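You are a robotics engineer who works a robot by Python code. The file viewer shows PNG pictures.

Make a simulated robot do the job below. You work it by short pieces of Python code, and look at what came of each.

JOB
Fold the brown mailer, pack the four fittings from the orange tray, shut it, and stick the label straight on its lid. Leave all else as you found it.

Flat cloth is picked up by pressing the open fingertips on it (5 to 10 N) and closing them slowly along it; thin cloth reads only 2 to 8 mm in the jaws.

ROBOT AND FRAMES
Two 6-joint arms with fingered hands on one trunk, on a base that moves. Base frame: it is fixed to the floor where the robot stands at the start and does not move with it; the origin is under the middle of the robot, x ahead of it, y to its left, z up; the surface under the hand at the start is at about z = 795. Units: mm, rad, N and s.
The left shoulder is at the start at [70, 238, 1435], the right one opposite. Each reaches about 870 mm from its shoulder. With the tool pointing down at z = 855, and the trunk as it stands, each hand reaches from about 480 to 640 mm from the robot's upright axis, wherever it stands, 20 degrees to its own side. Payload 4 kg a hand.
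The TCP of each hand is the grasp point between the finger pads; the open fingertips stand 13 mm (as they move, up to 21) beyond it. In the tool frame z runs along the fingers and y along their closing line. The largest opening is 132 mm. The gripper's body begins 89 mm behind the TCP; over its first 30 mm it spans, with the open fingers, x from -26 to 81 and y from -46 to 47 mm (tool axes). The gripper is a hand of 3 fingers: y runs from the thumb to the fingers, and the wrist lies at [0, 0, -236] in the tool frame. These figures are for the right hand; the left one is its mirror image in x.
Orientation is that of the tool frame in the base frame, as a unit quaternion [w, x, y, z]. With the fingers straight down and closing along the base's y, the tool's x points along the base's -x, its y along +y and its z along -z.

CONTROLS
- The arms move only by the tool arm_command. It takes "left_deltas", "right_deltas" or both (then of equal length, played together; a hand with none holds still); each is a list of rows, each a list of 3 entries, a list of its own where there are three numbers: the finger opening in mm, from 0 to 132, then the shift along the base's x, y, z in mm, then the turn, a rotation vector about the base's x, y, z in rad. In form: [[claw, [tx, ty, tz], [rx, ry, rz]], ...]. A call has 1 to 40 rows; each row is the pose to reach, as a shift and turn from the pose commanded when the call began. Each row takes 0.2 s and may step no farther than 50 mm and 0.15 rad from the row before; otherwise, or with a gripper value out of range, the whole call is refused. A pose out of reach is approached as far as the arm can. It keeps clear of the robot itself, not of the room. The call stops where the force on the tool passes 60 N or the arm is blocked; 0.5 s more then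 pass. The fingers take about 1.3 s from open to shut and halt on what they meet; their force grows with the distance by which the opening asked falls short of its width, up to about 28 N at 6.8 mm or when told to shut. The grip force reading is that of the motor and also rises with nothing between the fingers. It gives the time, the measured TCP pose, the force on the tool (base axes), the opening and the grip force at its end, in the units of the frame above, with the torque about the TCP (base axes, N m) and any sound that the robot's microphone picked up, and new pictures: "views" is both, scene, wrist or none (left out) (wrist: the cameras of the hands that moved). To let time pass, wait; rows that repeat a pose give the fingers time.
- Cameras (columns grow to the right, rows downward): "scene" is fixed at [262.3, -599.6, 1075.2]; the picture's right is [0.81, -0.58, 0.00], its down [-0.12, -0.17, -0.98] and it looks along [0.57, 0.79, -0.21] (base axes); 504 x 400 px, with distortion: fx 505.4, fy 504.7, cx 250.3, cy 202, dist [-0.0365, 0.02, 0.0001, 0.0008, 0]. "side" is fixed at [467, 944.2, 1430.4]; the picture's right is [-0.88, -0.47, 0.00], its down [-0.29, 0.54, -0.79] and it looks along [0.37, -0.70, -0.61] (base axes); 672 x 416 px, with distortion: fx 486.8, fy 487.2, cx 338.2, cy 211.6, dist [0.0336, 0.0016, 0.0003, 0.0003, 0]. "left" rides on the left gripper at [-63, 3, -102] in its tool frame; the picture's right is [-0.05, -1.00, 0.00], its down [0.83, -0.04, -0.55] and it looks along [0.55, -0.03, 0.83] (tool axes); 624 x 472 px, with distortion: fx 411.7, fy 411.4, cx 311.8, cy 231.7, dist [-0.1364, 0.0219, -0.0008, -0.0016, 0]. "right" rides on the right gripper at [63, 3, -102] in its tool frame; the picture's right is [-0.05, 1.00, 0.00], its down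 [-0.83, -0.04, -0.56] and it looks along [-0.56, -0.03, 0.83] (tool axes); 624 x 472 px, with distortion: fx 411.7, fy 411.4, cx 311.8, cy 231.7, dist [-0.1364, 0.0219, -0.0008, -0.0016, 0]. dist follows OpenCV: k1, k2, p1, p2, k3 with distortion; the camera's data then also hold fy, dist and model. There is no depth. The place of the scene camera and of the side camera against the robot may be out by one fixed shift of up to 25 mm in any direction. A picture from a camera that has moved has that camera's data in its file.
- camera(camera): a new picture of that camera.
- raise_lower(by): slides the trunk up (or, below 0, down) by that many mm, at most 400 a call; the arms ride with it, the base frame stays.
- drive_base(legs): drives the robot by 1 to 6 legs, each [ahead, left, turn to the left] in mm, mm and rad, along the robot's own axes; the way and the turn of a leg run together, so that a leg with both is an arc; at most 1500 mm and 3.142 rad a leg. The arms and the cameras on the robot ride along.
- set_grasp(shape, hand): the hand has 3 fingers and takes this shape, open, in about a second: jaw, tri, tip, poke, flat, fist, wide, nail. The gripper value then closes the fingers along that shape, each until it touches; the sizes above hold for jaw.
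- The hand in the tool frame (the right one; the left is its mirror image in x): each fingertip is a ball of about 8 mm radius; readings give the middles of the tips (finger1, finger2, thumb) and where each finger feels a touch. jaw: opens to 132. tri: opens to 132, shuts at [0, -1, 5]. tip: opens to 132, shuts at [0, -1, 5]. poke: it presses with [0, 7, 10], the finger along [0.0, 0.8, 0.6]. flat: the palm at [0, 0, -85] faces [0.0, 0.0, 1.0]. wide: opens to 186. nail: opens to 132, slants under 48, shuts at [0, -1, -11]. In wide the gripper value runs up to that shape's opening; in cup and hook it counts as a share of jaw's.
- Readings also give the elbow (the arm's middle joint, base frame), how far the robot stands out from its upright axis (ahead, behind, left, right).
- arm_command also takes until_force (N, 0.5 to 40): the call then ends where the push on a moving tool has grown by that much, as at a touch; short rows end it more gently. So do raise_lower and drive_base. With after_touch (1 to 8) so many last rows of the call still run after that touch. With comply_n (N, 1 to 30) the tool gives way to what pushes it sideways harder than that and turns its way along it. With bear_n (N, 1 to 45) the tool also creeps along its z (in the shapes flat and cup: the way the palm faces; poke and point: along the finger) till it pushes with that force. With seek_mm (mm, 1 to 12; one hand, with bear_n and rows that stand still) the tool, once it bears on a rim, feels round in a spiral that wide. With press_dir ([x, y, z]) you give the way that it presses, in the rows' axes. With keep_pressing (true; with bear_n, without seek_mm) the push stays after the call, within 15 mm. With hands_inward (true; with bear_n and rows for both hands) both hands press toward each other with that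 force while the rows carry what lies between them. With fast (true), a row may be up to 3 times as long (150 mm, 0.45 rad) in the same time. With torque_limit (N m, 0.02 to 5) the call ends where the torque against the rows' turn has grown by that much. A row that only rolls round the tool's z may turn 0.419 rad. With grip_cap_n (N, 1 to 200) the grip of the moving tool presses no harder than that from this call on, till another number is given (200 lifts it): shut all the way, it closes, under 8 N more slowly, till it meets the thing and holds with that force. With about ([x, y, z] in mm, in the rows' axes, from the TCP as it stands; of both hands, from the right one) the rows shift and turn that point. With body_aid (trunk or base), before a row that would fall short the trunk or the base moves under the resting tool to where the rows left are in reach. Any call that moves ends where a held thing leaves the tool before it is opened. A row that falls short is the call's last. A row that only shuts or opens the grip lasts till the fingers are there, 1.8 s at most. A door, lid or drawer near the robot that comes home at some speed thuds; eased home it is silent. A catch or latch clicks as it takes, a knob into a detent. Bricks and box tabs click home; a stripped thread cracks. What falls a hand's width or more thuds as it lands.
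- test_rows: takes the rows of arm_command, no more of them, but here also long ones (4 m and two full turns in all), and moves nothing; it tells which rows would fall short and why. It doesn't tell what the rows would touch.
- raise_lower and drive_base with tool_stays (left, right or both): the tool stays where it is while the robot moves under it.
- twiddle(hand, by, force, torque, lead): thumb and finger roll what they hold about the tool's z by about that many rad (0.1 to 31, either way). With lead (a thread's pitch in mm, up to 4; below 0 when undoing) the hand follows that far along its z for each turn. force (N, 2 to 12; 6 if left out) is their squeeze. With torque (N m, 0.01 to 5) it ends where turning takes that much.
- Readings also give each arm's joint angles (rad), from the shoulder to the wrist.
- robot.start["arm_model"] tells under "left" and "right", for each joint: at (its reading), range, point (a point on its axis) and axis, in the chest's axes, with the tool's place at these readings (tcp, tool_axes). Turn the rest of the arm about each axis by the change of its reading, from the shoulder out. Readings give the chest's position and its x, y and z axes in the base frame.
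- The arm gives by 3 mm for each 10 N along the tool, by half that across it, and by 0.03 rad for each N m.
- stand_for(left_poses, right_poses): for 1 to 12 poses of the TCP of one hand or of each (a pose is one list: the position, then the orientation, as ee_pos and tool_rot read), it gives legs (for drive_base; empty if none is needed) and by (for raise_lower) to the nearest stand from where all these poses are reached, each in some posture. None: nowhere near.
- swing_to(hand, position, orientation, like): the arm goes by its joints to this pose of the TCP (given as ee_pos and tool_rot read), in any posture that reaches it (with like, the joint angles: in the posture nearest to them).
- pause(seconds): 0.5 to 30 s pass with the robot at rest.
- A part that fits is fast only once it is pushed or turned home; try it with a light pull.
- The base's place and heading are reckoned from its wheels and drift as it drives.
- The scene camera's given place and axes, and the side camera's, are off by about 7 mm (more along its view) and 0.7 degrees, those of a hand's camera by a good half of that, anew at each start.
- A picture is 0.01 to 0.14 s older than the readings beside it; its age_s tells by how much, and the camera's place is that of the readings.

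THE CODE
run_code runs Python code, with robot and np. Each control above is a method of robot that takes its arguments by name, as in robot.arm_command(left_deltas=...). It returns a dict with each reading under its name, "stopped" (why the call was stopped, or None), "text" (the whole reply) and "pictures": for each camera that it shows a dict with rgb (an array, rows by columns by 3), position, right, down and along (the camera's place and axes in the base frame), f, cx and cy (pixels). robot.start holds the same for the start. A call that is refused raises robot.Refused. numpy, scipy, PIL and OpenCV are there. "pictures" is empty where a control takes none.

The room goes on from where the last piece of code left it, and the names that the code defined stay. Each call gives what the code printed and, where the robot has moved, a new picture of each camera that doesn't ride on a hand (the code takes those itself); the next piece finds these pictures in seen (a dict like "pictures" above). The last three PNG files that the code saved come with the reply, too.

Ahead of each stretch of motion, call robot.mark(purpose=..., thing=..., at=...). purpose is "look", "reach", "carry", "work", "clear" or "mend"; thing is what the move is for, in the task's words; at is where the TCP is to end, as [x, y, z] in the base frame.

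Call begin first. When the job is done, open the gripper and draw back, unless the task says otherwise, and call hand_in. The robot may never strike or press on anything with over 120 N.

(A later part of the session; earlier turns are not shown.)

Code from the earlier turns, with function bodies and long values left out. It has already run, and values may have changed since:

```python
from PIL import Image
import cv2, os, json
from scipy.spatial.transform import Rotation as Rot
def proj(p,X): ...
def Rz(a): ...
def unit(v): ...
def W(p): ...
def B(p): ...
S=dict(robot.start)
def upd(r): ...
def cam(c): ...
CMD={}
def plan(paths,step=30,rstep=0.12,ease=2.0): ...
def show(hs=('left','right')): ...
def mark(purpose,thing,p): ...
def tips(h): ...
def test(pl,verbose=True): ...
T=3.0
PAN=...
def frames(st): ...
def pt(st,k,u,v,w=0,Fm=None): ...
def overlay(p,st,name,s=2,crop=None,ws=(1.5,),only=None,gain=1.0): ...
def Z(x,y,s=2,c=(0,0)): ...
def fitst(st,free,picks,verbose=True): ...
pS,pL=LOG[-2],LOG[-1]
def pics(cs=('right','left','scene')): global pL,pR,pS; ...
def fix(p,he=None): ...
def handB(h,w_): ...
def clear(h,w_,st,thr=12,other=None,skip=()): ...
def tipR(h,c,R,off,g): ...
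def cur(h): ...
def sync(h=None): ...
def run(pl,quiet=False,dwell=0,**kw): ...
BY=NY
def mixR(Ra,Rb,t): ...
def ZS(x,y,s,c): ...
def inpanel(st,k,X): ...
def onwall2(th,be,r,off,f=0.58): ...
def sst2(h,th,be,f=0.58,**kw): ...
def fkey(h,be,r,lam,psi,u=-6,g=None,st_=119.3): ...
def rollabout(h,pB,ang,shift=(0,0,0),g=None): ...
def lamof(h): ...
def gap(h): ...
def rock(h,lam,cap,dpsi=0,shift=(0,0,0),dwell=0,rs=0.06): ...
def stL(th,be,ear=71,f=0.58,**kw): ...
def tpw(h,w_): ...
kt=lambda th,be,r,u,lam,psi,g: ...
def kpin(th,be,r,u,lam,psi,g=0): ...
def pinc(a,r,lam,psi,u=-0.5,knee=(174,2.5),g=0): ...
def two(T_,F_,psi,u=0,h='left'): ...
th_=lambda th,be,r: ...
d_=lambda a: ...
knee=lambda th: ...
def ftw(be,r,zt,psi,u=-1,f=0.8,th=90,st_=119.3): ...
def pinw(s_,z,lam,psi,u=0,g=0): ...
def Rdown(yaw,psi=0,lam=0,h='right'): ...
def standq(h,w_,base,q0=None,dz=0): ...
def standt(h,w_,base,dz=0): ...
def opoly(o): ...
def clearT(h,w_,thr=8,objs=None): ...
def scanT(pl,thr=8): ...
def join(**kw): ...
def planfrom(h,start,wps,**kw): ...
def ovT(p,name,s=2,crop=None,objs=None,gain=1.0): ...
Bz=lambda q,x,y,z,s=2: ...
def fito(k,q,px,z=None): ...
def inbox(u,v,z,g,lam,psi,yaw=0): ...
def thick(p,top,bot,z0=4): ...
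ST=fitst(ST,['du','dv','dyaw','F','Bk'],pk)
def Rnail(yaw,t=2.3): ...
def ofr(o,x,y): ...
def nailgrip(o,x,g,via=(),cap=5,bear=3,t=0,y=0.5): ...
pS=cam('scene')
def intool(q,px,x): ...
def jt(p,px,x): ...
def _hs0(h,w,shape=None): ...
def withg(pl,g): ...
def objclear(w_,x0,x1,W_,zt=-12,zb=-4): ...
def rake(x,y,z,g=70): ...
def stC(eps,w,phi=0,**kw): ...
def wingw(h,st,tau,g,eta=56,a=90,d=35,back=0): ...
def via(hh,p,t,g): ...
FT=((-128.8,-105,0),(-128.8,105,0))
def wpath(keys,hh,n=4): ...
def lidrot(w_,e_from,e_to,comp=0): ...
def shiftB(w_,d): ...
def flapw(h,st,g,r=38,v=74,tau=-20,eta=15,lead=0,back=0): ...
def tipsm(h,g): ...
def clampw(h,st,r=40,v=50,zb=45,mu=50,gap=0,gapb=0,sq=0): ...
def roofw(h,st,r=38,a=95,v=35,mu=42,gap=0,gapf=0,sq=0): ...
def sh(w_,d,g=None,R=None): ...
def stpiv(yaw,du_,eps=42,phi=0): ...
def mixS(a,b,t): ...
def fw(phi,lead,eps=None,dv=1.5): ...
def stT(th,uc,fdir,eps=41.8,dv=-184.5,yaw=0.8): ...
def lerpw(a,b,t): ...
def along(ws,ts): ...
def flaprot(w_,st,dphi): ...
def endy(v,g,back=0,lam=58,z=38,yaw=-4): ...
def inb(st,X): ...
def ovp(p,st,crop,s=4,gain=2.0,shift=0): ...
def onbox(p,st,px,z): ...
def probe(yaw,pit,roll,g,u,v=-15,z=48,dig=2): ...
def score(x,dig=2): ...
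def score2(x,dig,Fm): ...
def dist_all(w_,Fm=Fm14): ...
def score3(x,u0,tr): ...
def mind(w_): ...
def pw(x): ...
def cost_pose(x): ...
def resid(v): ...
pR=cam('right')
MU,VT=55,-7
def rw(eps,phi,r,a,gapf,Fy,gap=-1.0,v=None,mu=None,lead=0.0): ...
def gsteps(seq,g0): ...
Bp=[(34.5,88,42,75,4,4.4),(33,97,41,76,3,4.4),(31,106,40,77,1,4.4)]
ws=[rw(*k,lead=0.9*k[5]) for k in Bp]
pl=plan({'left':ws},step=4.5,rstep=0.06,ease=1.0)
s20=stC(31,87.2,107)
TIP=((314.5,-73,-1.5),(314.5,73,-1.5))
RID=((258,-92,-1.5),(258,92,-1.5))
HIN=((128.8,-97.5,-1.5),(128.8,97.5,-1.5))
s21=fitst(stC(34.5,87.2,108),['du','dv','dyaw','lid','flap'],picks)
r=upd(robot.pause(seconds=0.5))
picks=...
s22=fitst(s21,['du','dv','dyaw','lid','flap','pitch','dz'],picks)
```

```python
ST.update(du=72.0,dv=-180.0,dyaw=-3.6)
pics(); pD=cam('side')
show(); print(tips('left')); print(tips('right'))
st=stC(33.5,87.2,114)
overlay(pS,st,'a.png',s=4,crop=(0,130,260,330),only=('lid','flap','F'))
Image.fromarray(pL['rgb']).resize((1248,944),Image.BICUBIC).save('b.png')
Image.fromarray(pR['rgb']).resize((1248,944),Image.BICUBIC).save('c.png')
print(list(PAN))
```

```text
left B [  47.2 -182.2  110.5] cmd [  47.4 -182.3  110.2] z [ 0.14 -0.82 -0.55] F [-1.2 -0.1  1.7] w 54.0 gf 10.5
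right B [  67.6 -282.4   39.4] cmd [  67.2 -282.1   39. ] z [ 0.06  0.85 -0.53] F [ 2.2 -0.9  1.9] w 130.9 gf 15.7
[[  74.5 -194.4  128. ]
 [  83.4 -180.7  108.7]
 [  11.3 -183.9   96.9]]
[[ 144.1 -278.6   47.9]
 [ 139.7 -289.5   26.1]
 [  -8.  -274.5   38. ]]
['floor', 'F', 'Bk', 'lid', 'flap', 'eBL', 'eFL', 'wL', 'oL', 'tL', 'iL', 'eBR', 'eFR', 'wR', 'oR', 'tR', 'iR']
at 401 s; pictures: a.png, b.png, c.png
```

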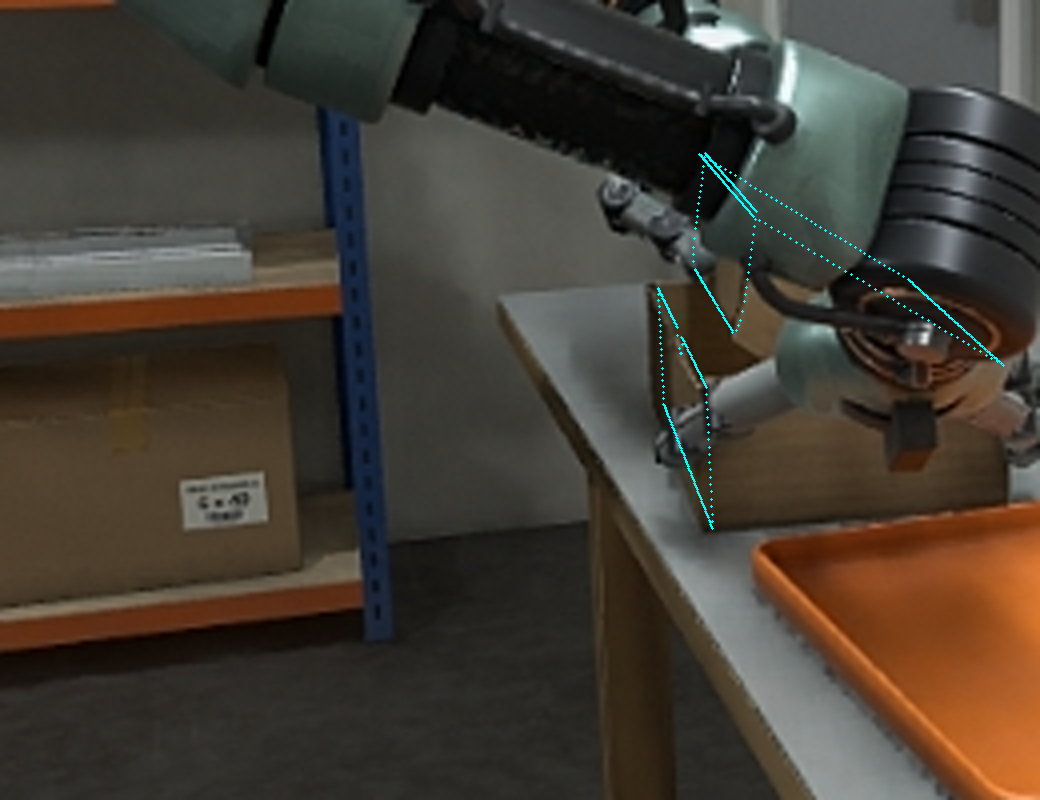

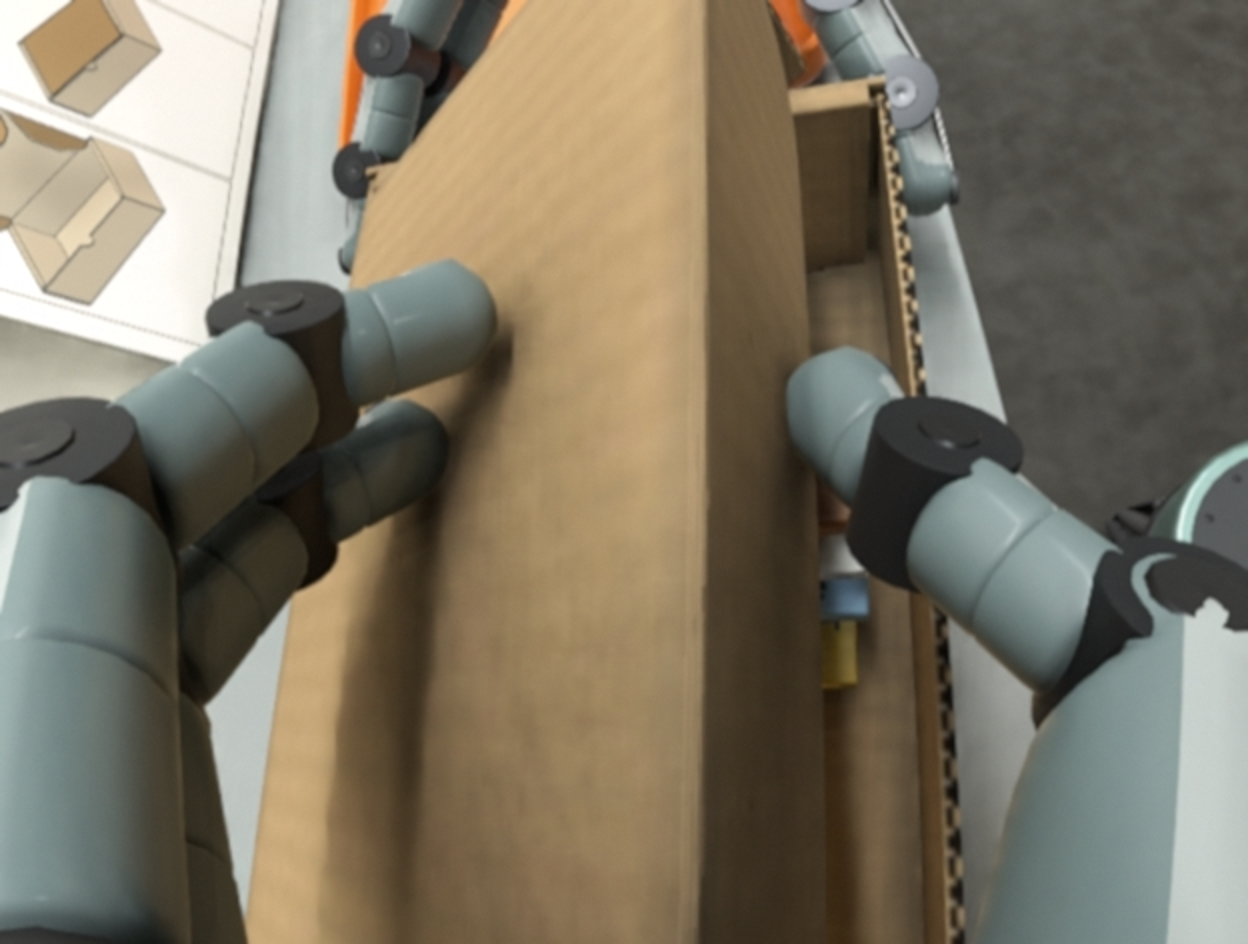

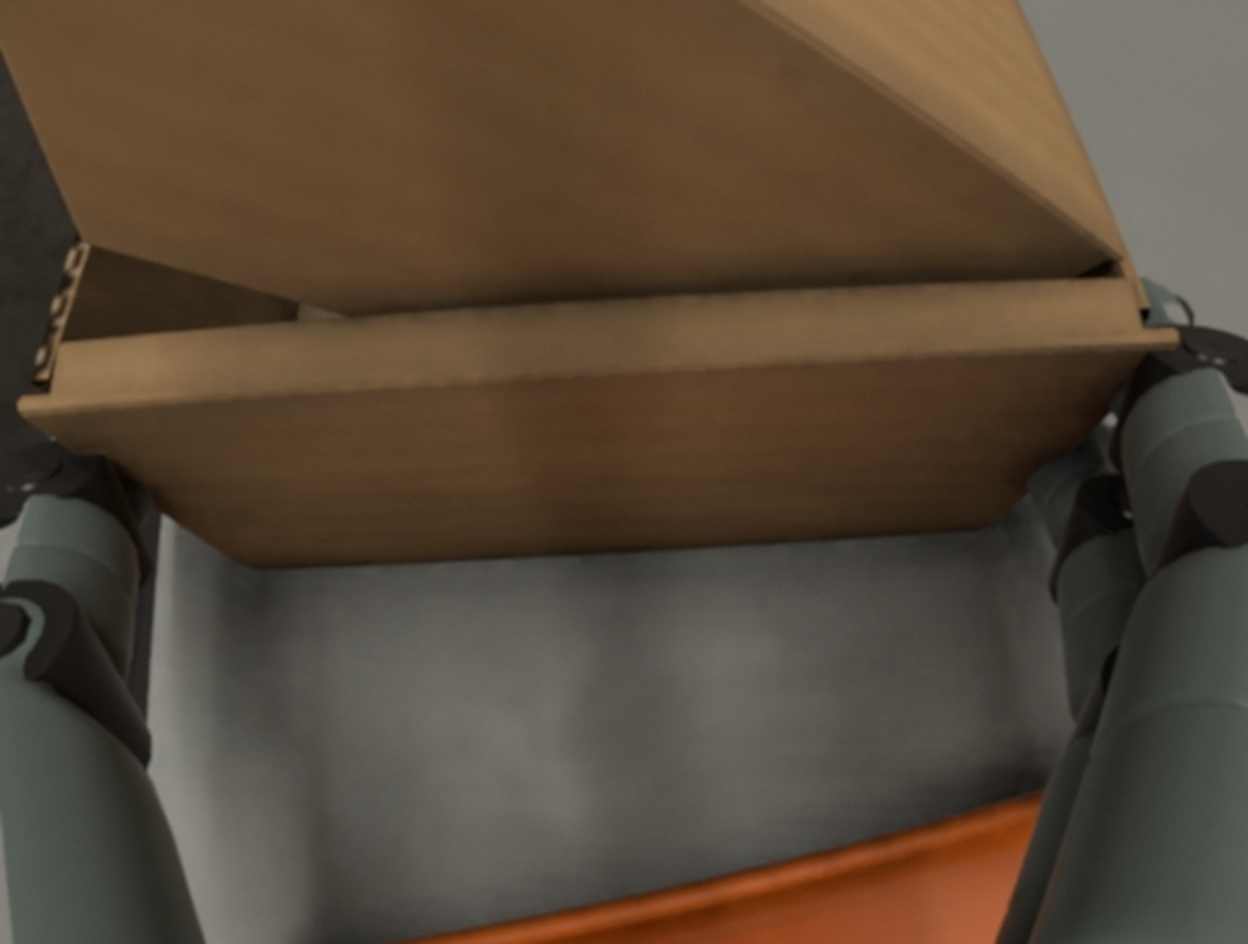

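```python
st=stC(33.5,87.2,114)
overlay(pL,st,'b.png',s=2,only=('lid','flap','F'),ws=(-1.5,))
overlay(pR,st,'c.png',s=2,only=('lid','flap','F','wR','oR'),ws=(-1.5,))
T_=tips('left')
for i in range(3): print(inpanel(st,'lid',T_[i]) if True else None, inpanel(st,'flap',T_[i]))
print(MU,VT, B(CMD['left'][0]), CMD['left'][2])
for e,p,r,a in [(33.5,114,42,72),(30,111,41,72),(26,109,40,72),(22.5,107,39,72)]:
    w_=rw(e,p,r,a,-1.5,3.0); s_=stC(e,87.2,p)
    print(e,p,B(w_[0]).round(1),round(w_[2],1),'tip',inb(s_,pt(s_,'flap',314.5,0,-1.5)).round(1),'thumb',inb(s_,pt(s_,'flap',258+r,-7,-9.5)).round(1), clear('left',w_,s_,8))
```

```text
[216.4 -14.2 -19. ] [257.6 -14.2  45.7]
[199.1   0.   -7.3] [275.3   0.   56.8]
[252.4  -7.7  42.1] [298.7  -7.7 -12. ]
55 -7 [  47.41436804 -182.28446557  110.15764707] 53.50242402820726
33.5 114 [  51.1 -182.1  108.4] 53.9 tip [-52.6   0.   78.1] thumb [-58.1  -7.   93.8] {'lid': (-2, 'f2_0tip'), 'flap': (-5, 'th_0tip')}
30 111 [  47.7 -181.9  104. ] 55.3 tip [-56.3   0.   71.3] thumb [-61.7  -7.   87.9] {'lid': (-2, 'f2_0tip'), 'flap': (-5, 'th_0tip')}
26 109 [  44.6 -181.7   98.4] 56.1 tip [-58.5  -0.   63. ] thumb [-64.5  -7.   80.4] {'lid': (-2, 'f2_0tip'), 'flap': (-5, 'th_0tip')}
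22.5 107 [  42.1 -181.6   93.4] 56.8 tip [-60.3  -0.   55.6] thumb [-66.6  -7.   73.8] {'F': (5, 'th_0tip'), 'lid': (-2, 'f2_0tip'), 'flap': (-5, 'th_0tip')}
at 401 s; pictures: b.png, c.png
```

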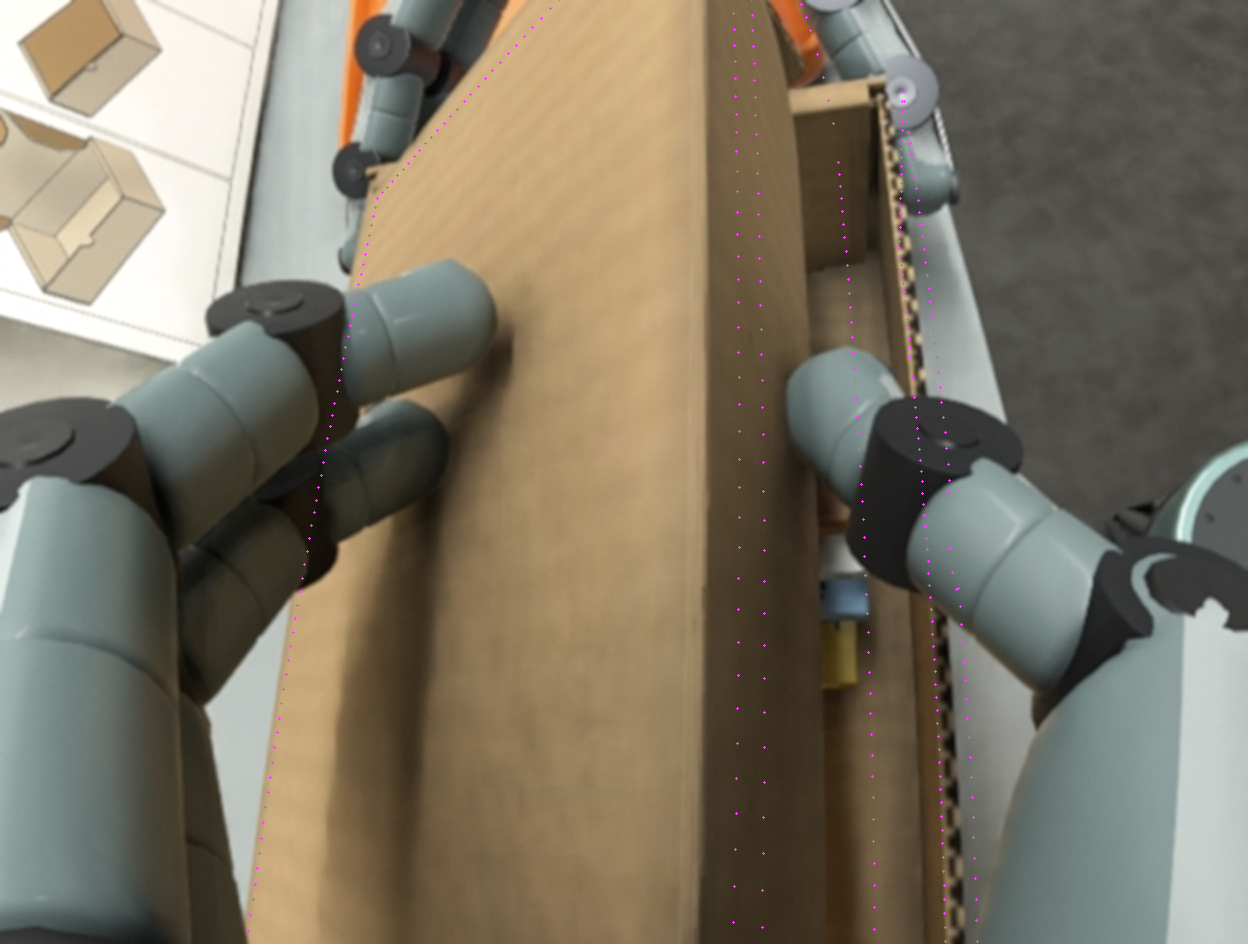

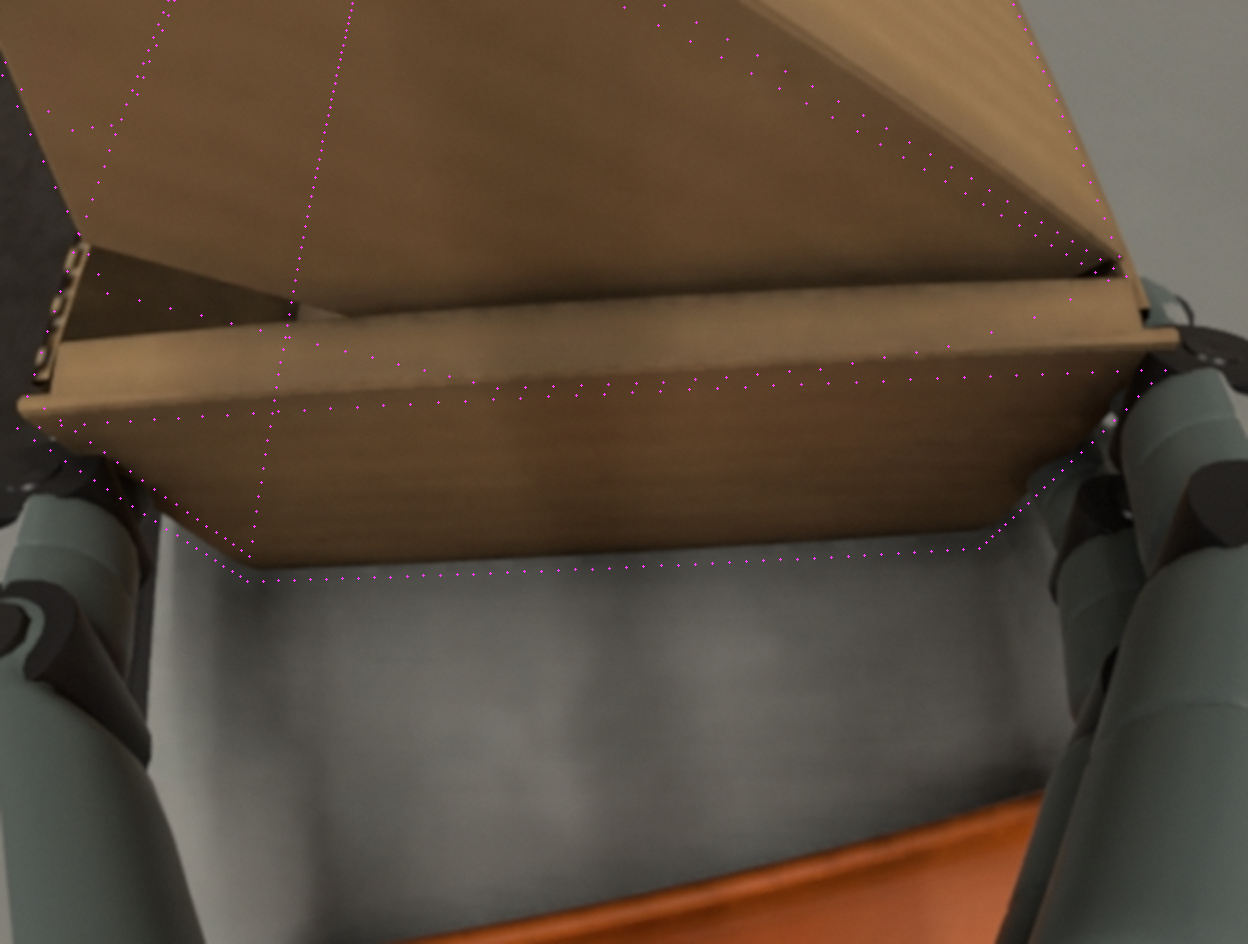

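```python
LR=((128.8,-97.5,-1.5),(258,-97.5,-1.5))
RID2=((258.7,-92,-1.5),(258.7,92,-1.5))
WCR=((131,-97.5,-1.0),(252,-97.5,-1.0))
OB=((-67,-110,-1.0),(67,-110,-1.0))
picks=[(pL,'lid',RID,Z(707,20)),(pL,'lid',RID,Z(706,300)),(pL,'lid',RID,Z(703,700)),(pL,'lid',RID,Z(698,930)),
(pL,'flap',TIP,Z(806,300)),(pL,'flap',TIP,Z(821,600)),(pL,'flap',TIP,Z(825,900)),
(pL,'F',FT,Z(882,110)),(pL,'F',FT,Z(912,350)),(pL,'F',FT,Z(940,640)),(pL,'F',FT,Z(953,900)),
(pL,'lid',HIN,Z(368,215)),(pL,'lid',HIN,Z(290,610)),(pL,'lid',HIN,Z(248,930)),
(pL,'lid',LR,Z(524,3)),(pL,'lid',LR,Z(420,130)),
(pR,'lid',LR,Z(752,3)),(pR,'lid',LR,Z(1000,176)),(pR,'lid',HIN,Z(1022,5)),(pR,'lid',HIN,Z(1100,195)),
(pR,'floor',OB,Z(270,568)),(pR,'floor',OB,Z(980,528)),
(pR,'oR',(-67.7,-172.2,-1.5),Z(20,412)),(pR,'oR',(67.7,-172.2,-1.5),Z(1177,342))]
s23=fitst(stC(34,87.2,114),['du','dv','dyaw','lid','flap','roll','pitch','dz','F'],picks)
print('eps',180-s23['Bk']-s23['lid'])
s24=fitst(stC(34,87.2,114),['du','dv','dyaw','lid','flap'],picks[:16])
print('eps',180-s24['Bk']-s24['lid'])
for s_ in (s23,s24):
    print([inpanel(s_,'lid',T_[1]),inpanel(s_,'flap',T_[2])], inb(s_,pt(s_,'flap',314.5,0,-1.5)))
```

```text
{'du': 71.7, 'dv': -177.5, 'dyaw': -3.0, 'lid': 54.7, 'flap': 120.7, 'roll': 0.6, 'pitch': 0.5, 'dz': 2.2, 'F': 92.0} res [-0.8  0.3  0.1  0.2 -0.  -0.5  0.5 -0.1  0.1 -0.4  0.3  0.2  0.5 -1.9
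 -3.3 -3.4 -0.7 -4.4 -0.3 -2.1  0.2 -0.9 -0.1  0.3 -3.6  3.4]
eps 34.81440957251446
{'du': 74.1, 'dv': -184.6, 'dyaw': -3.1, 'lid': 55.3, 'flap': 119.0} res [-0.9  0.2  0.   0.1  0.2 -0.5  0.3  0.9  0.9  0.1  0.5 -1.9 -0.9 -2.7
 -0.7  0.8]
eps 34.16770759422786
[array([198.4,  -1.5,  -3.8]), array([302.6,  -8.6, -17.6])] [-45.6   0.   79.8]
[array([201.1,   4.4,  -5.2]), array([299.3,  -2.7, -18.2])] [-47.5   0.   78.7]
at 401 s; pictures: none, as the robot has not moved
```

```python
q=fix(pL)
im=cv2.resize(np.asarray(pL['rgb']),None,fx=2,fy=2,interpolation=cv2.INTER_CUBIC)
for t in T_:
    X=W(t); uv=proj(q,X); d=(X-q['position'])@q['along']; uv=(np.ravel(uv)+0.5)*2-0.5
    cv2.circle(im,(int(uv[0]),int(uv[1])),int(8*q['f']*2/d),(255,0,0),1); print(uv,d)
for t in tips('right'):
    X=W(t); uv=proj(q,X); d=(X-q['position'])@q['along']; uv=(np.ravel(uv)+0.5)*2-0.5
    cv2.circle(im,(int(uv[0]),int(uv[1])),int(8*q['f']*2/d),(255,255,0),1); print(uv,d)
Image.fromarray(im).save('b.png')
print(B(q['position']))
print({k:S[k] for k in S if 'touch' in k})
```

```text
[424.59967704 320.47417108] 111.61180852019687
[427.52677102 469.87614631] 125.98582512861516
[910.26399723 422.24769253] 119.10551357977396
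[372.6307427  251.32933068] 232.38552902006717
[426.10559416 259.82952273] 254.74789804220543
[926.00743597 181.1302039 ] 200.4580564840894
[  21.76499702 -134.16318834  212.74464682]
{'left_touch': [None, [14.8, 27.9, 8.0], [3.3, -32.2, 7.0]], 'right_touch': [[10.9, 66.8, -11.9], [-12.0, 66.4, 2.5], [1.2, -68.0, -6.7]]}
at 401 s; pictures: b.png
```

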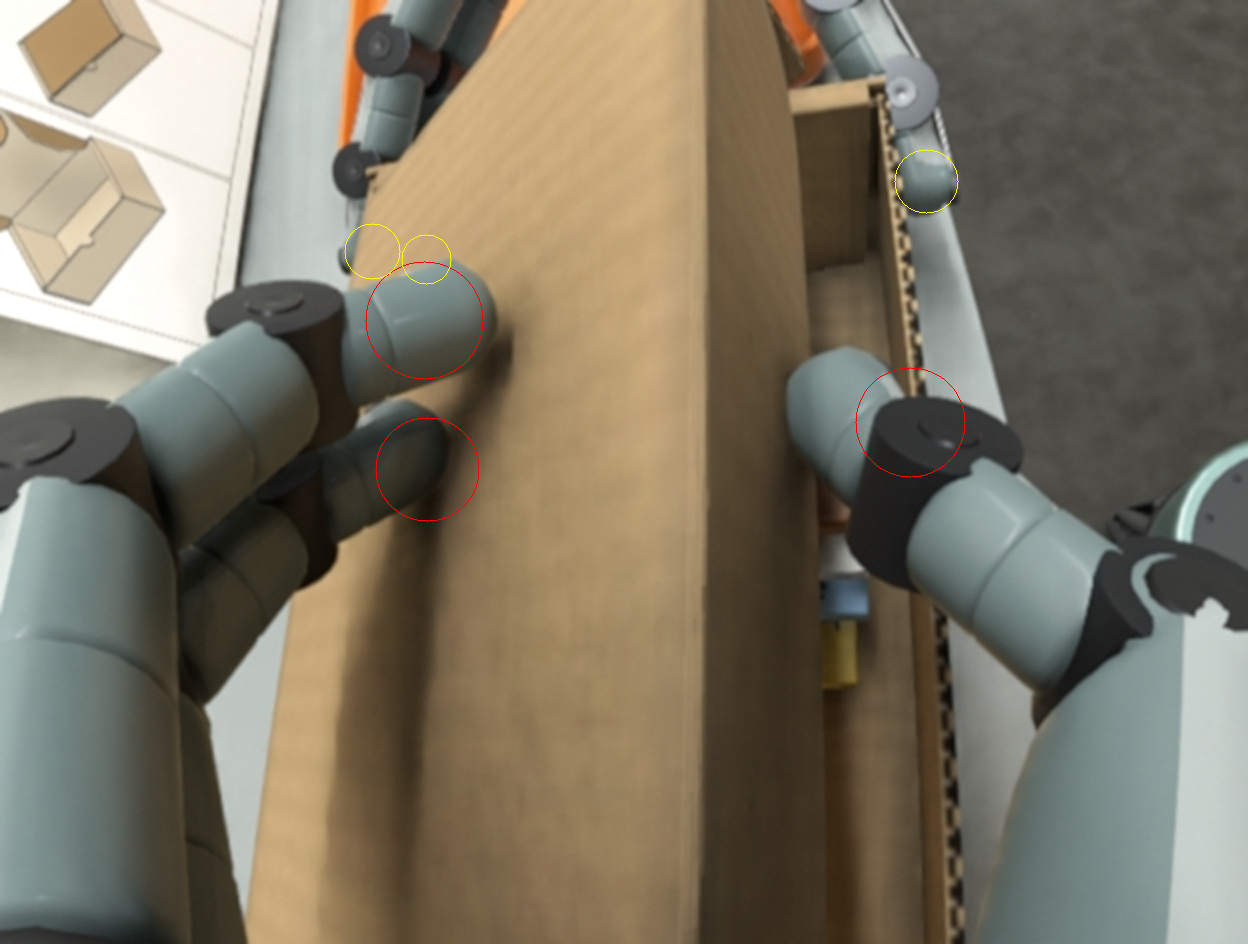

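```python
upd(robot.pause(seconds=0.5)); show(); T_=tips('left'); print(T_, S['left_fingertips'], S['left_touch'])
pics()
for s_ in (s23,s24):
    print([inpanel(s_,'lid',T_[1]),inpanel(s_,'flap',T_[2])], inb(s_,pt(s_,'flap',314.5,0,-1.5)))
q=fix(pL)
im=cv2.resize(np.asarray(pL['rgb']),None,fx=2,fy=2,interpolation=cv2.INTER_CUBIC)
for t in T_:
    X=W(t); uv=proj(q,X); d=(X-q['position'])@q['along']; uv=(np.ravel(uv)+0.5)*2-0.5
    cv2.circle(im,(int(uv[0]),int(uv[1])),int(8*q['f']*2/d),(255,0,0),1); print(uv,d)
Image.fromarray(im).save('b.png')
```

```text
left B [  49.1 -183.6  111.8] cmd [  47.4 -182.3  110.2] z [ 0.15 -0.83 -0.54] F [-0.9  0.3  2.9] w 47.7 gf 1.8
right B [  67.2 -282.2   39.3] cmd [  67.2 -282.1   39. ] z [ 0.06  0.85 -0.53] F [ 3.6 -1.   2.6] w 130.9 gf 15.3
[[  72.  -195.4  126.3]
 [  84.7 -182.   110.6]
 [  16.3 -185.7   98.2]] [[-11.4, 26.8, 5.3], [12.0, 33.3, 4.6], [0.0, -35.3, 4.3]] [None, [14.3, 28.5, 7.6], [3.3, -28.4, 6.6]]
[array([198.4,  -2.7,  -6.1]), array([300.9, -10.1, -12.6])] [-45.6   0.   79.8]
[array([201. ,   3.2,  -7.5]), array([297.5,  -4.3, -13.2])] [-47.5   0.   78.7]
[447.54789296 301.70634569] 112.99457356263656
[414.73054073 443.93471466] 125.28052260196577
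[873.74951343 396.89815936] 120.14609290247122
at 402 s; pictures: scene, side, b.png
```

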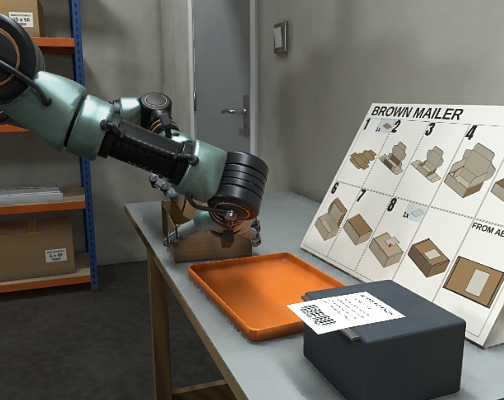

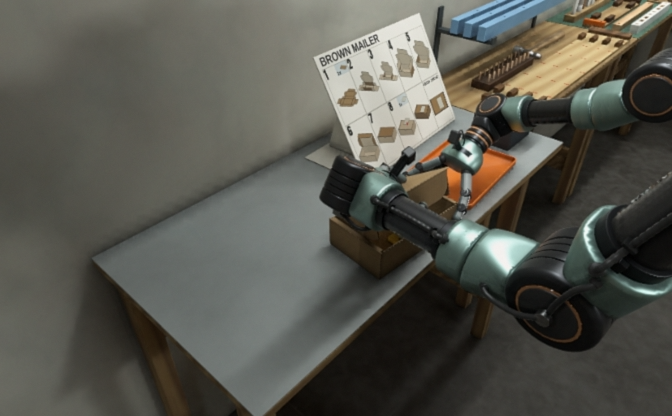

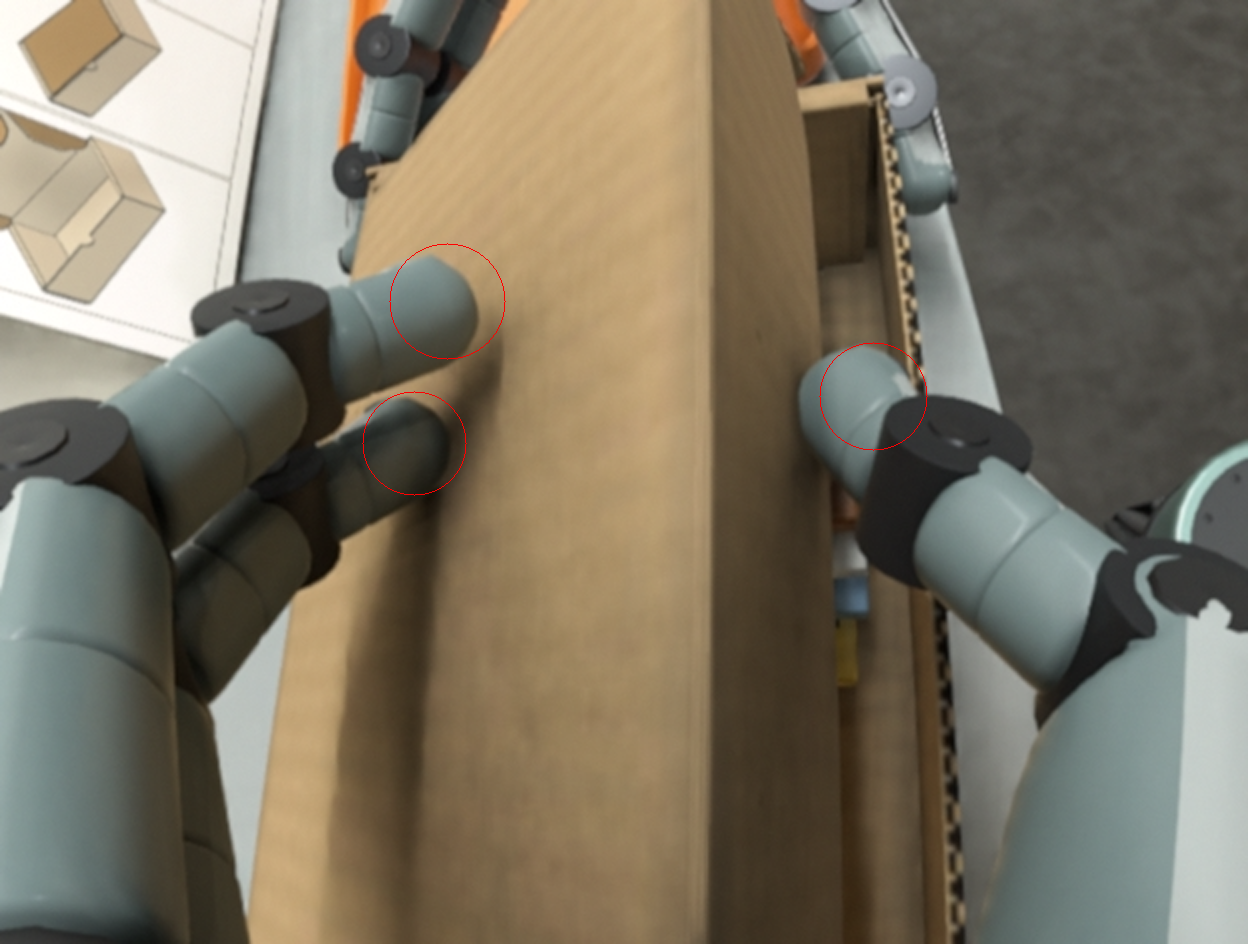

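```python
ST.update(du=72.5,dv=-180.0,dyaw=-3.2)
```

```text
at 402 s; pictures: none, as the robot has not moved
```

```python
w0=tuple(CMD['left']); E0=34.3
for e in (30,27,25,24,23,22):
    w_=lidrot(w0,E0,e); s_=stC(e,87.2,115)
    X,r,nm=handB('left',w_); i=nm.index('th_0tip') if isinstance(nm,list) else list(nm).index('th_0tip')
    print(e,B(w_[0]).round(1),'thumb',inb(s_,X[i]).round(1),'tip',inb(s_,pt(s_,'flap',314.5,0,-1.5)).round(1),clear('left',w_,s_,8,cur('right')))
seq=[lidrot(w0,E0,e) for e in (33,31,28.5,26,24.2,23.3)]
test({'left':seq})
```

```text
30 [  44.2 -182.1  103.2] thumb [-59.7  -7.4  86.2] tip [-52.4  -0.   70.7] {'lid': (-2, 'f2_0tip'), 'flap': (0, 'th_0tip')}
27 [  42.3 -182.    98.2] thumb [-60.8  -7.4  79.6] tip [-52.6  -0.   64.5] {'lid': (-2, 'f2_0tip'), 'flap': (0, 'th_0tip')}
25 [  41.1 -181.9   94.9] thumb [-61.3  -7.4  75.1] tip [-52.6  -0.   60.4] {'F': (5, 'th_0tip'), 'lid': (-2, 'f2_0tip'), 'flap': (0, 'th_0tip')}
24 [  40.6 -181.9   93.2] thumb [-61.5  -7.4  72.9] tip [-52.6  -0.   58.3] {'F': (3, 'th_0tip'), 'lid': (-2, 'f2_0tip'), 'flap': (0, 'th_0tip')}
23 [  40.1 -181.9   91.5] thumb [-61.7  -7.4  70.7] tip [-52.5  -0.   56.3] {'F': (1, 'th_0tip'), 'lid': (-2, 'f2_0tip'), 'flap': (0, 'th_0tip')}
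22 [  39.6 -181.8   89.7] thumb [-61.8  -7.4  68.5] tip [-52.4  -0.   54.2] {'F': (-1, 'th_0tip'), 'lid': (-2, 'f2_0tip'), 'flap': (0, 'th_0tip')}
at 402 s; pictures: scene, side
```

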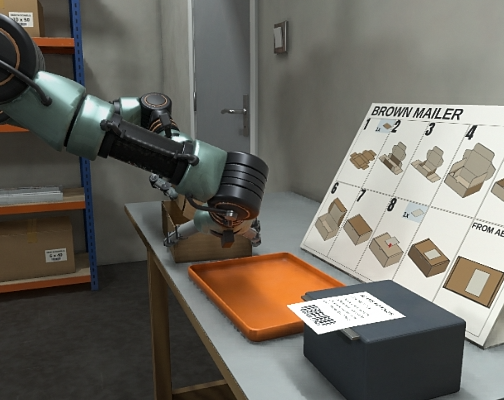

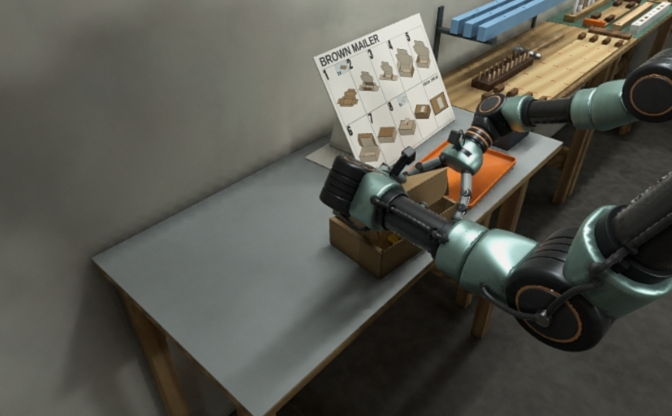

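```python
mark('work','brown mailer lid',B(seq[-1][0]))
r=run({'left':seq},dwell=1)
T_=tips('left'); print(T_,S['left_touch']); show(['right'])
pics()
st=stC(23.5,87.2,115)
overlay(pL,st,'b.png',s=2,only=('lid','flap','F'),ws=(-1.5,))
overlay(pS,st,'a.png',s=5,crop=(110,150,290,280),only=('flap',),gain=1.3)
```

```text
stopped: None {'left_touch': [None, [15.2, 28.2, 8.5], [2.4, -30.5, 6.3]], 'right_touch': [[12.1, 66.4, -12.1], [-10.8, 66.8, 1.8], [0.7, -69.2, -7.1]]}
t 403.7
left B [  41.3 -182.8   94.6] cmd [  40.2 -181.9   92. ] z [ 0.25 -0.83 -0.5 ] F [-1.9  0.1  3.7] w 50.1 gf 0.4
[[  63.6 -194.4  114.2]
 [  75.9 -181.7   99.5]
 [  10.5 -184.6   74.6]] [None, [15.2, 28.2, 8.5], [2.4, -30.5, 6.3]]
right B [  67.3 -282.3   39.3] cmd [  66.8 -282.3   39.2] z [ 0.06  0.84 -0.53] F [3.6 0.1 0.6] w 130.1 gf 16.2
at 404 s; pictures: scene, side, b.png, a.png
```

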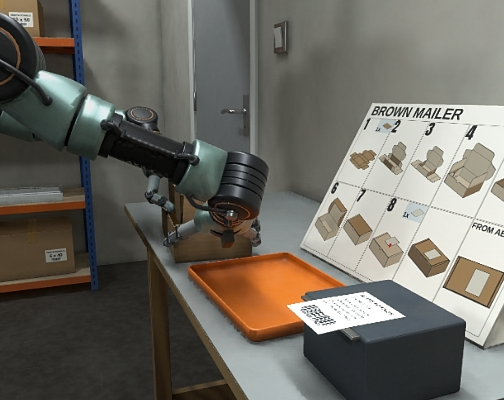

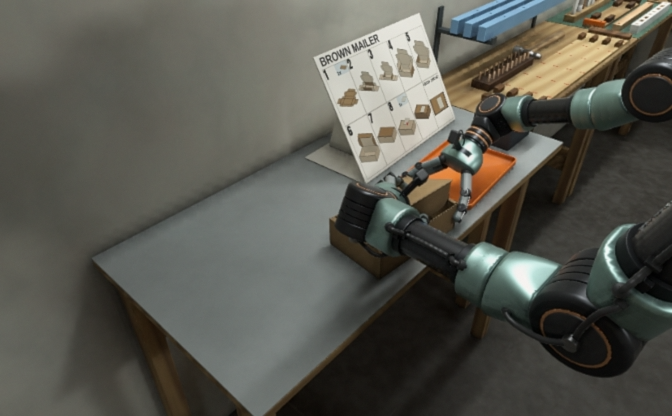

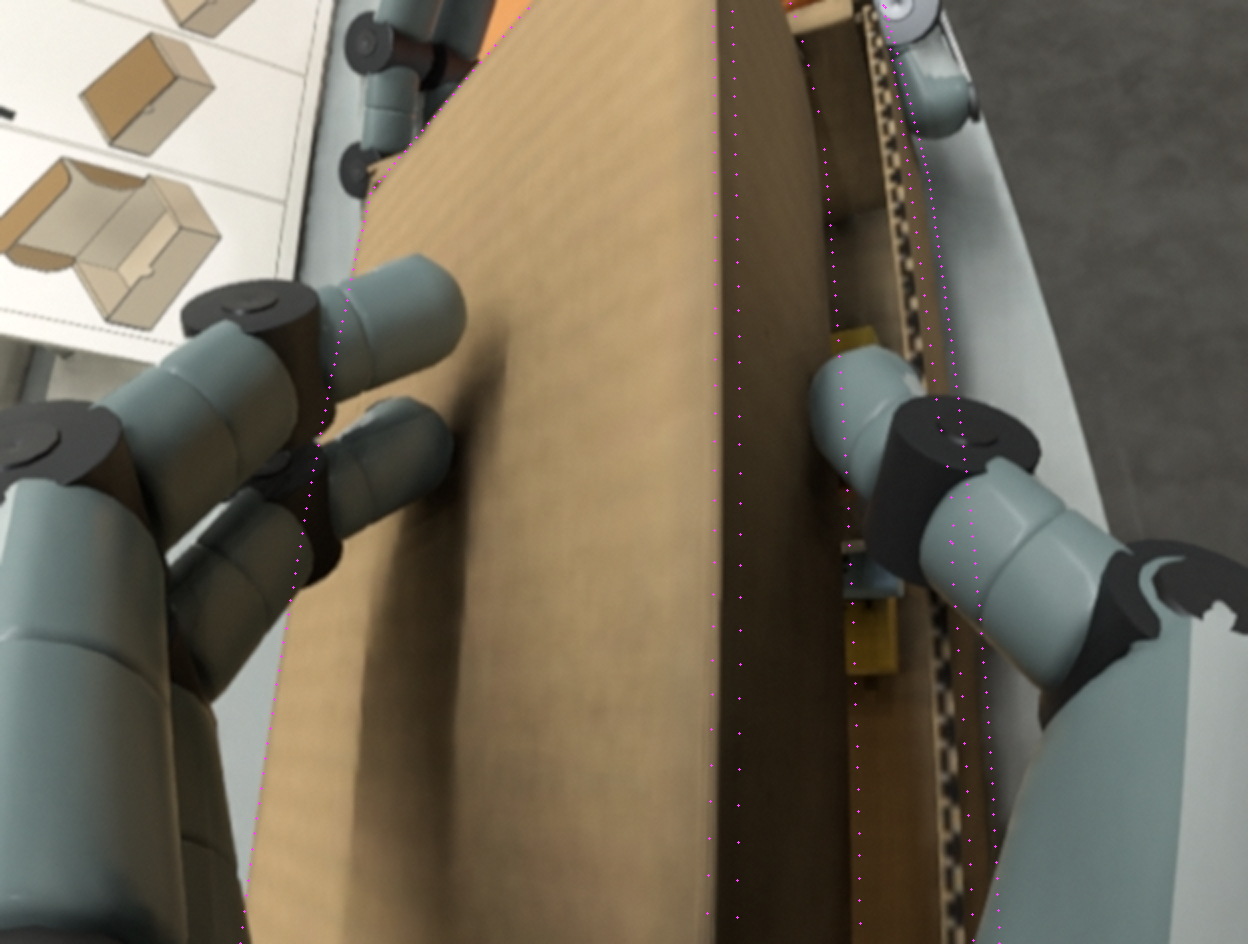

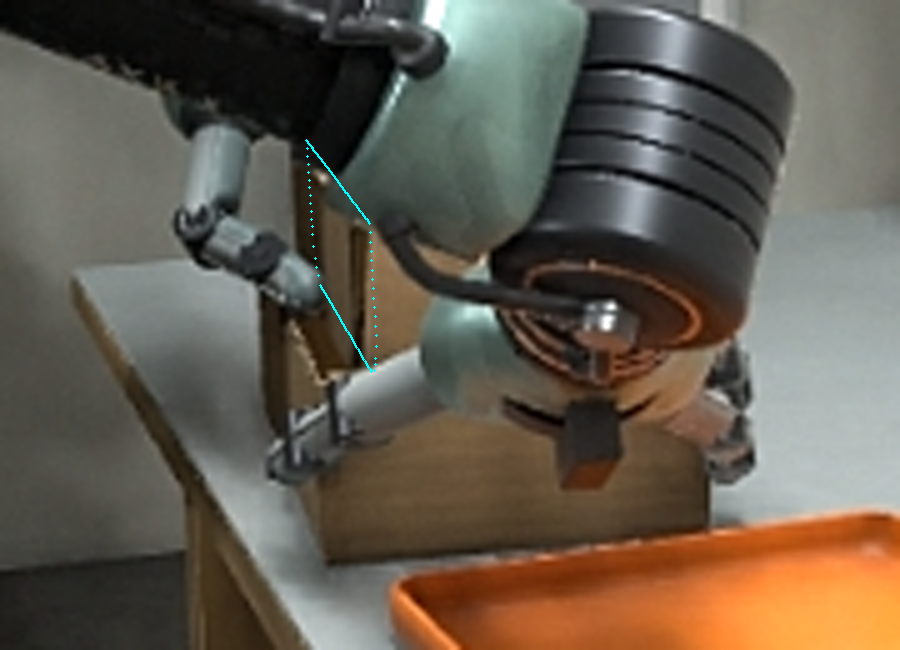

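```python
def two(thu,thz,eps,a=70,gapf=0,v=-7,mu=55):
    st=stC(eps,87.2,95); Fm=frames(st); h='left'
    R0,t0=Fm['floor']; th=R0@np.array([thu,v,thz-T/2])+t0
    nl=-Fm['lid'][0][:,2]; vv=R0[:,1]; ex=0
    for it in range(4):
        fb=pt(st,'lid',128.8+a,v,-9.5-gapf-ex,Fm)
        y=unit(fb-th); d=np.linalg.norm(fb-th); n=unit(np.cross(vv,y)); n=n if n[2]<0 else -n
        z=np.cos(np.radians(mu))*n-np.sin(np.radians(mu))*vv; R=np.array([np.cross(y,z),y,z]).T; ex=12*abs(R[:,0]@nl)
    g=d-16.6; t=tipsm(h,g); off=(t[2]+(t[0]+t[1])/2)/2
    return tipR(h,(th+fb)/2,R,off,g)
print(B(CMD['left'][0]),CMD['left'][2])
K=[(-62,72.9,24,-2),(-68,74,22.5,-2),(-75,75,20,-2),(-81,75,16.5,-2),(-84,73,12,-2),(-85,69,7,-2),(-85,65,2.5,-2),(-85,63,-0.5,-2),(-85,62,-2,-2.5)]
seq=[]
for u_,z_,e,gf in K:
    w_=two(u_,z_,e,69,gf); s_=stC(max(e,-1),87.2,90+max(e,0)*0.5); seq.append(w_)
    print(e,B(w_[0]).round(1),round(w_[2],1),np.degrees(np.linalg.norm(Rot.from_matrix(w_[1]@CMD['left'][1].T).as_rotvec())).round(1),clear('left',w_,s_,8,cur('right')))
print(test({'left':seq[1:]}))
```

```text
[  41.70643163 -183.06656326   93.8676807 ] 53.50242402820726
24 [  44.6 -181.9   91.1] 60.9 5.2 {'F': (1, 'th_0tip'), 'lid': (-2, 'f2_0tip'), 'flap': (-9, 'th_0tip')}
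22.5 [  41.3 -181.7   91.2] 64.8 8.0 {'F': (2, 'th_0tip'), 'lid': (-2, 'f2_0tip'), 'flap': (-4, 'th_0tip')}
20 [  37.2 -181.5   90.7] 69.0 11.2 {'F': (5, 'th_0tip'), 'lid': (-2, 'f2_0tip'), 'flap': (3, 'th_0tip')}
16.5 [  33.4 -181.3   89.2] 71.9 13.9 {'lid': (-2, 'f2_0tip')}
12 [  30.7 -181.1   86. ] 71.8 15.5 {'lid': (-2, 'f2_0tip')}
7 [  29.1 -181.    81.3] 70.2 16.1 {'lid': (-2, 'f2_0tip')}
2.5 [  28.2 -181.    76.8] 68.3 16.5 {'F': (8, 'th_0tip'), 'lid': (-2, 'f2_0tip')}
-0.5 [  27.8 -180.9   74.1] 67.0 17.4 {'F': (8, 'th_0tip'), 'lid': (-2, 'f2_0tip')}
-2 [  27.6 -180.9   72.5] 66.4 18.1 {'F': (8, 'th_0tip'), 'lid': (-4, 'f2_0tip')}
True
at 404 s; pictures: scene, side
```

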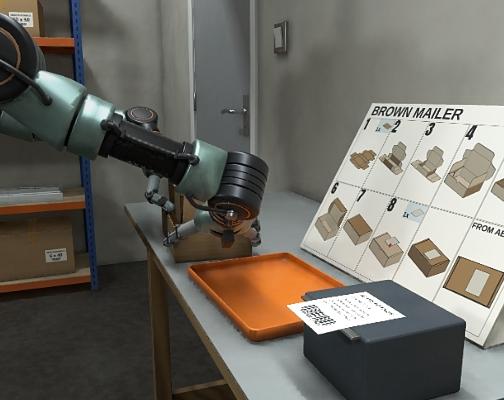

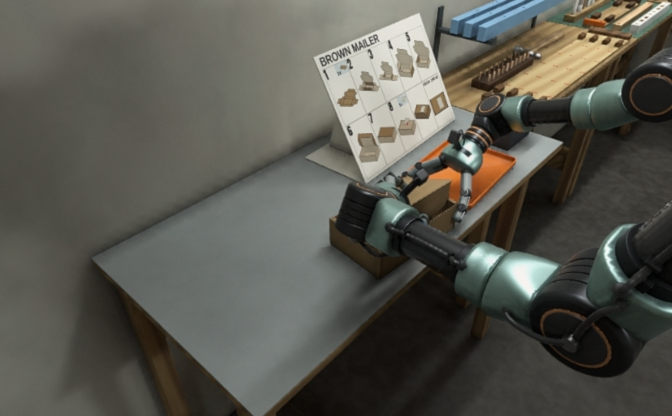

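```python
from scipy.optimize import brentq
seq=[two(-68,75.5,22.5,71,-2),two(-75,76.5,20.5,71,-2)]
for z_,e,gf in [(77,17.5,-2),(75,13,-2),(71,8,-2),(66,3,-2),(63,-0.5,-2),(62,-2,-3),(61,-2,-4.5)]:
    u_=brentq(lambda u:two(u,z_,e,71,gf)[2]-71,-110,-60); seq.append(two(u_,z_,e,71,gf))
for w_ in seq: print(B(w_[0]).round(1),round(w_[2],1))
print(np.degrees(np.linalg.norm(Rot.from_matrix(seq[0][1]@CMD['left'][1].T).as_rotvec())))
mid=lerpw(tuple(CMD['left']),seq[0],0.5) if True else None
seq=[mid]+seq
mark('work','brown mailer lid',B(seq[-1][0]))
r=run({'left':seq},dwell=1,until_force=14)
T_=tips('left'); print(T_,S['left_touch']); show(['right'])
pics()
st=stC(0,87.2,90)
overlay(pL,st,'b.png',s=2,only=('lid','F'),ws=(-1.5,))
Image.fromarray(pR['rgb']).resize((1248,944),Image.BICUBIC).save('c.png')
```

```text
[  40.4 -181.6   92.3] 62.8
[  36.5 -181.4   92.1] 67.4
[  32.5 -181.2   91. ] 71.0
[  29.7 -181.    87.7] 71.0
[  27.1 -180.9   83. ] 71.0
[  25.  -180.8   77.7] 71.0
[  23.8 -180.7   74.1] 71.0
[  23.3 -180.7   72.2] 71.0
[  23.3 -180.7   71. ] 71.0
7.978674251510938
stopped: None {'left_touch': [None, [15.2, 46.3, 13.6], None], 'right_touch': [[11.5, 67.3, -11.1], [-11.4, 65.0, 3.5], [0.9, -68.5, -6.4]]}
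t 406.5
left B [  25.5 -180.5   76.5] cmd [  23.3 -180.7   71. ] z [ 0.07 -0.83 -0.55] F [ 3.6 -1.2  8.5] w 71.6 gf 0.0
[[  66.3 -193.3   91.4]
 [  72.7 -180.6   72.5]
 [ -18.3 -181.1   65.7]] [None, [15.2, 46.3, 13.6], None]
right B [  65.7 -282.    38.6] cmd [  65.5 -281.7   38.3] z [ 0.06  0.85 -0.53] F [ 1.2 -1.1  1.4] w 130.7 gf 15.8
at 406 s; pictures: scene, side, b.png, c.png
```

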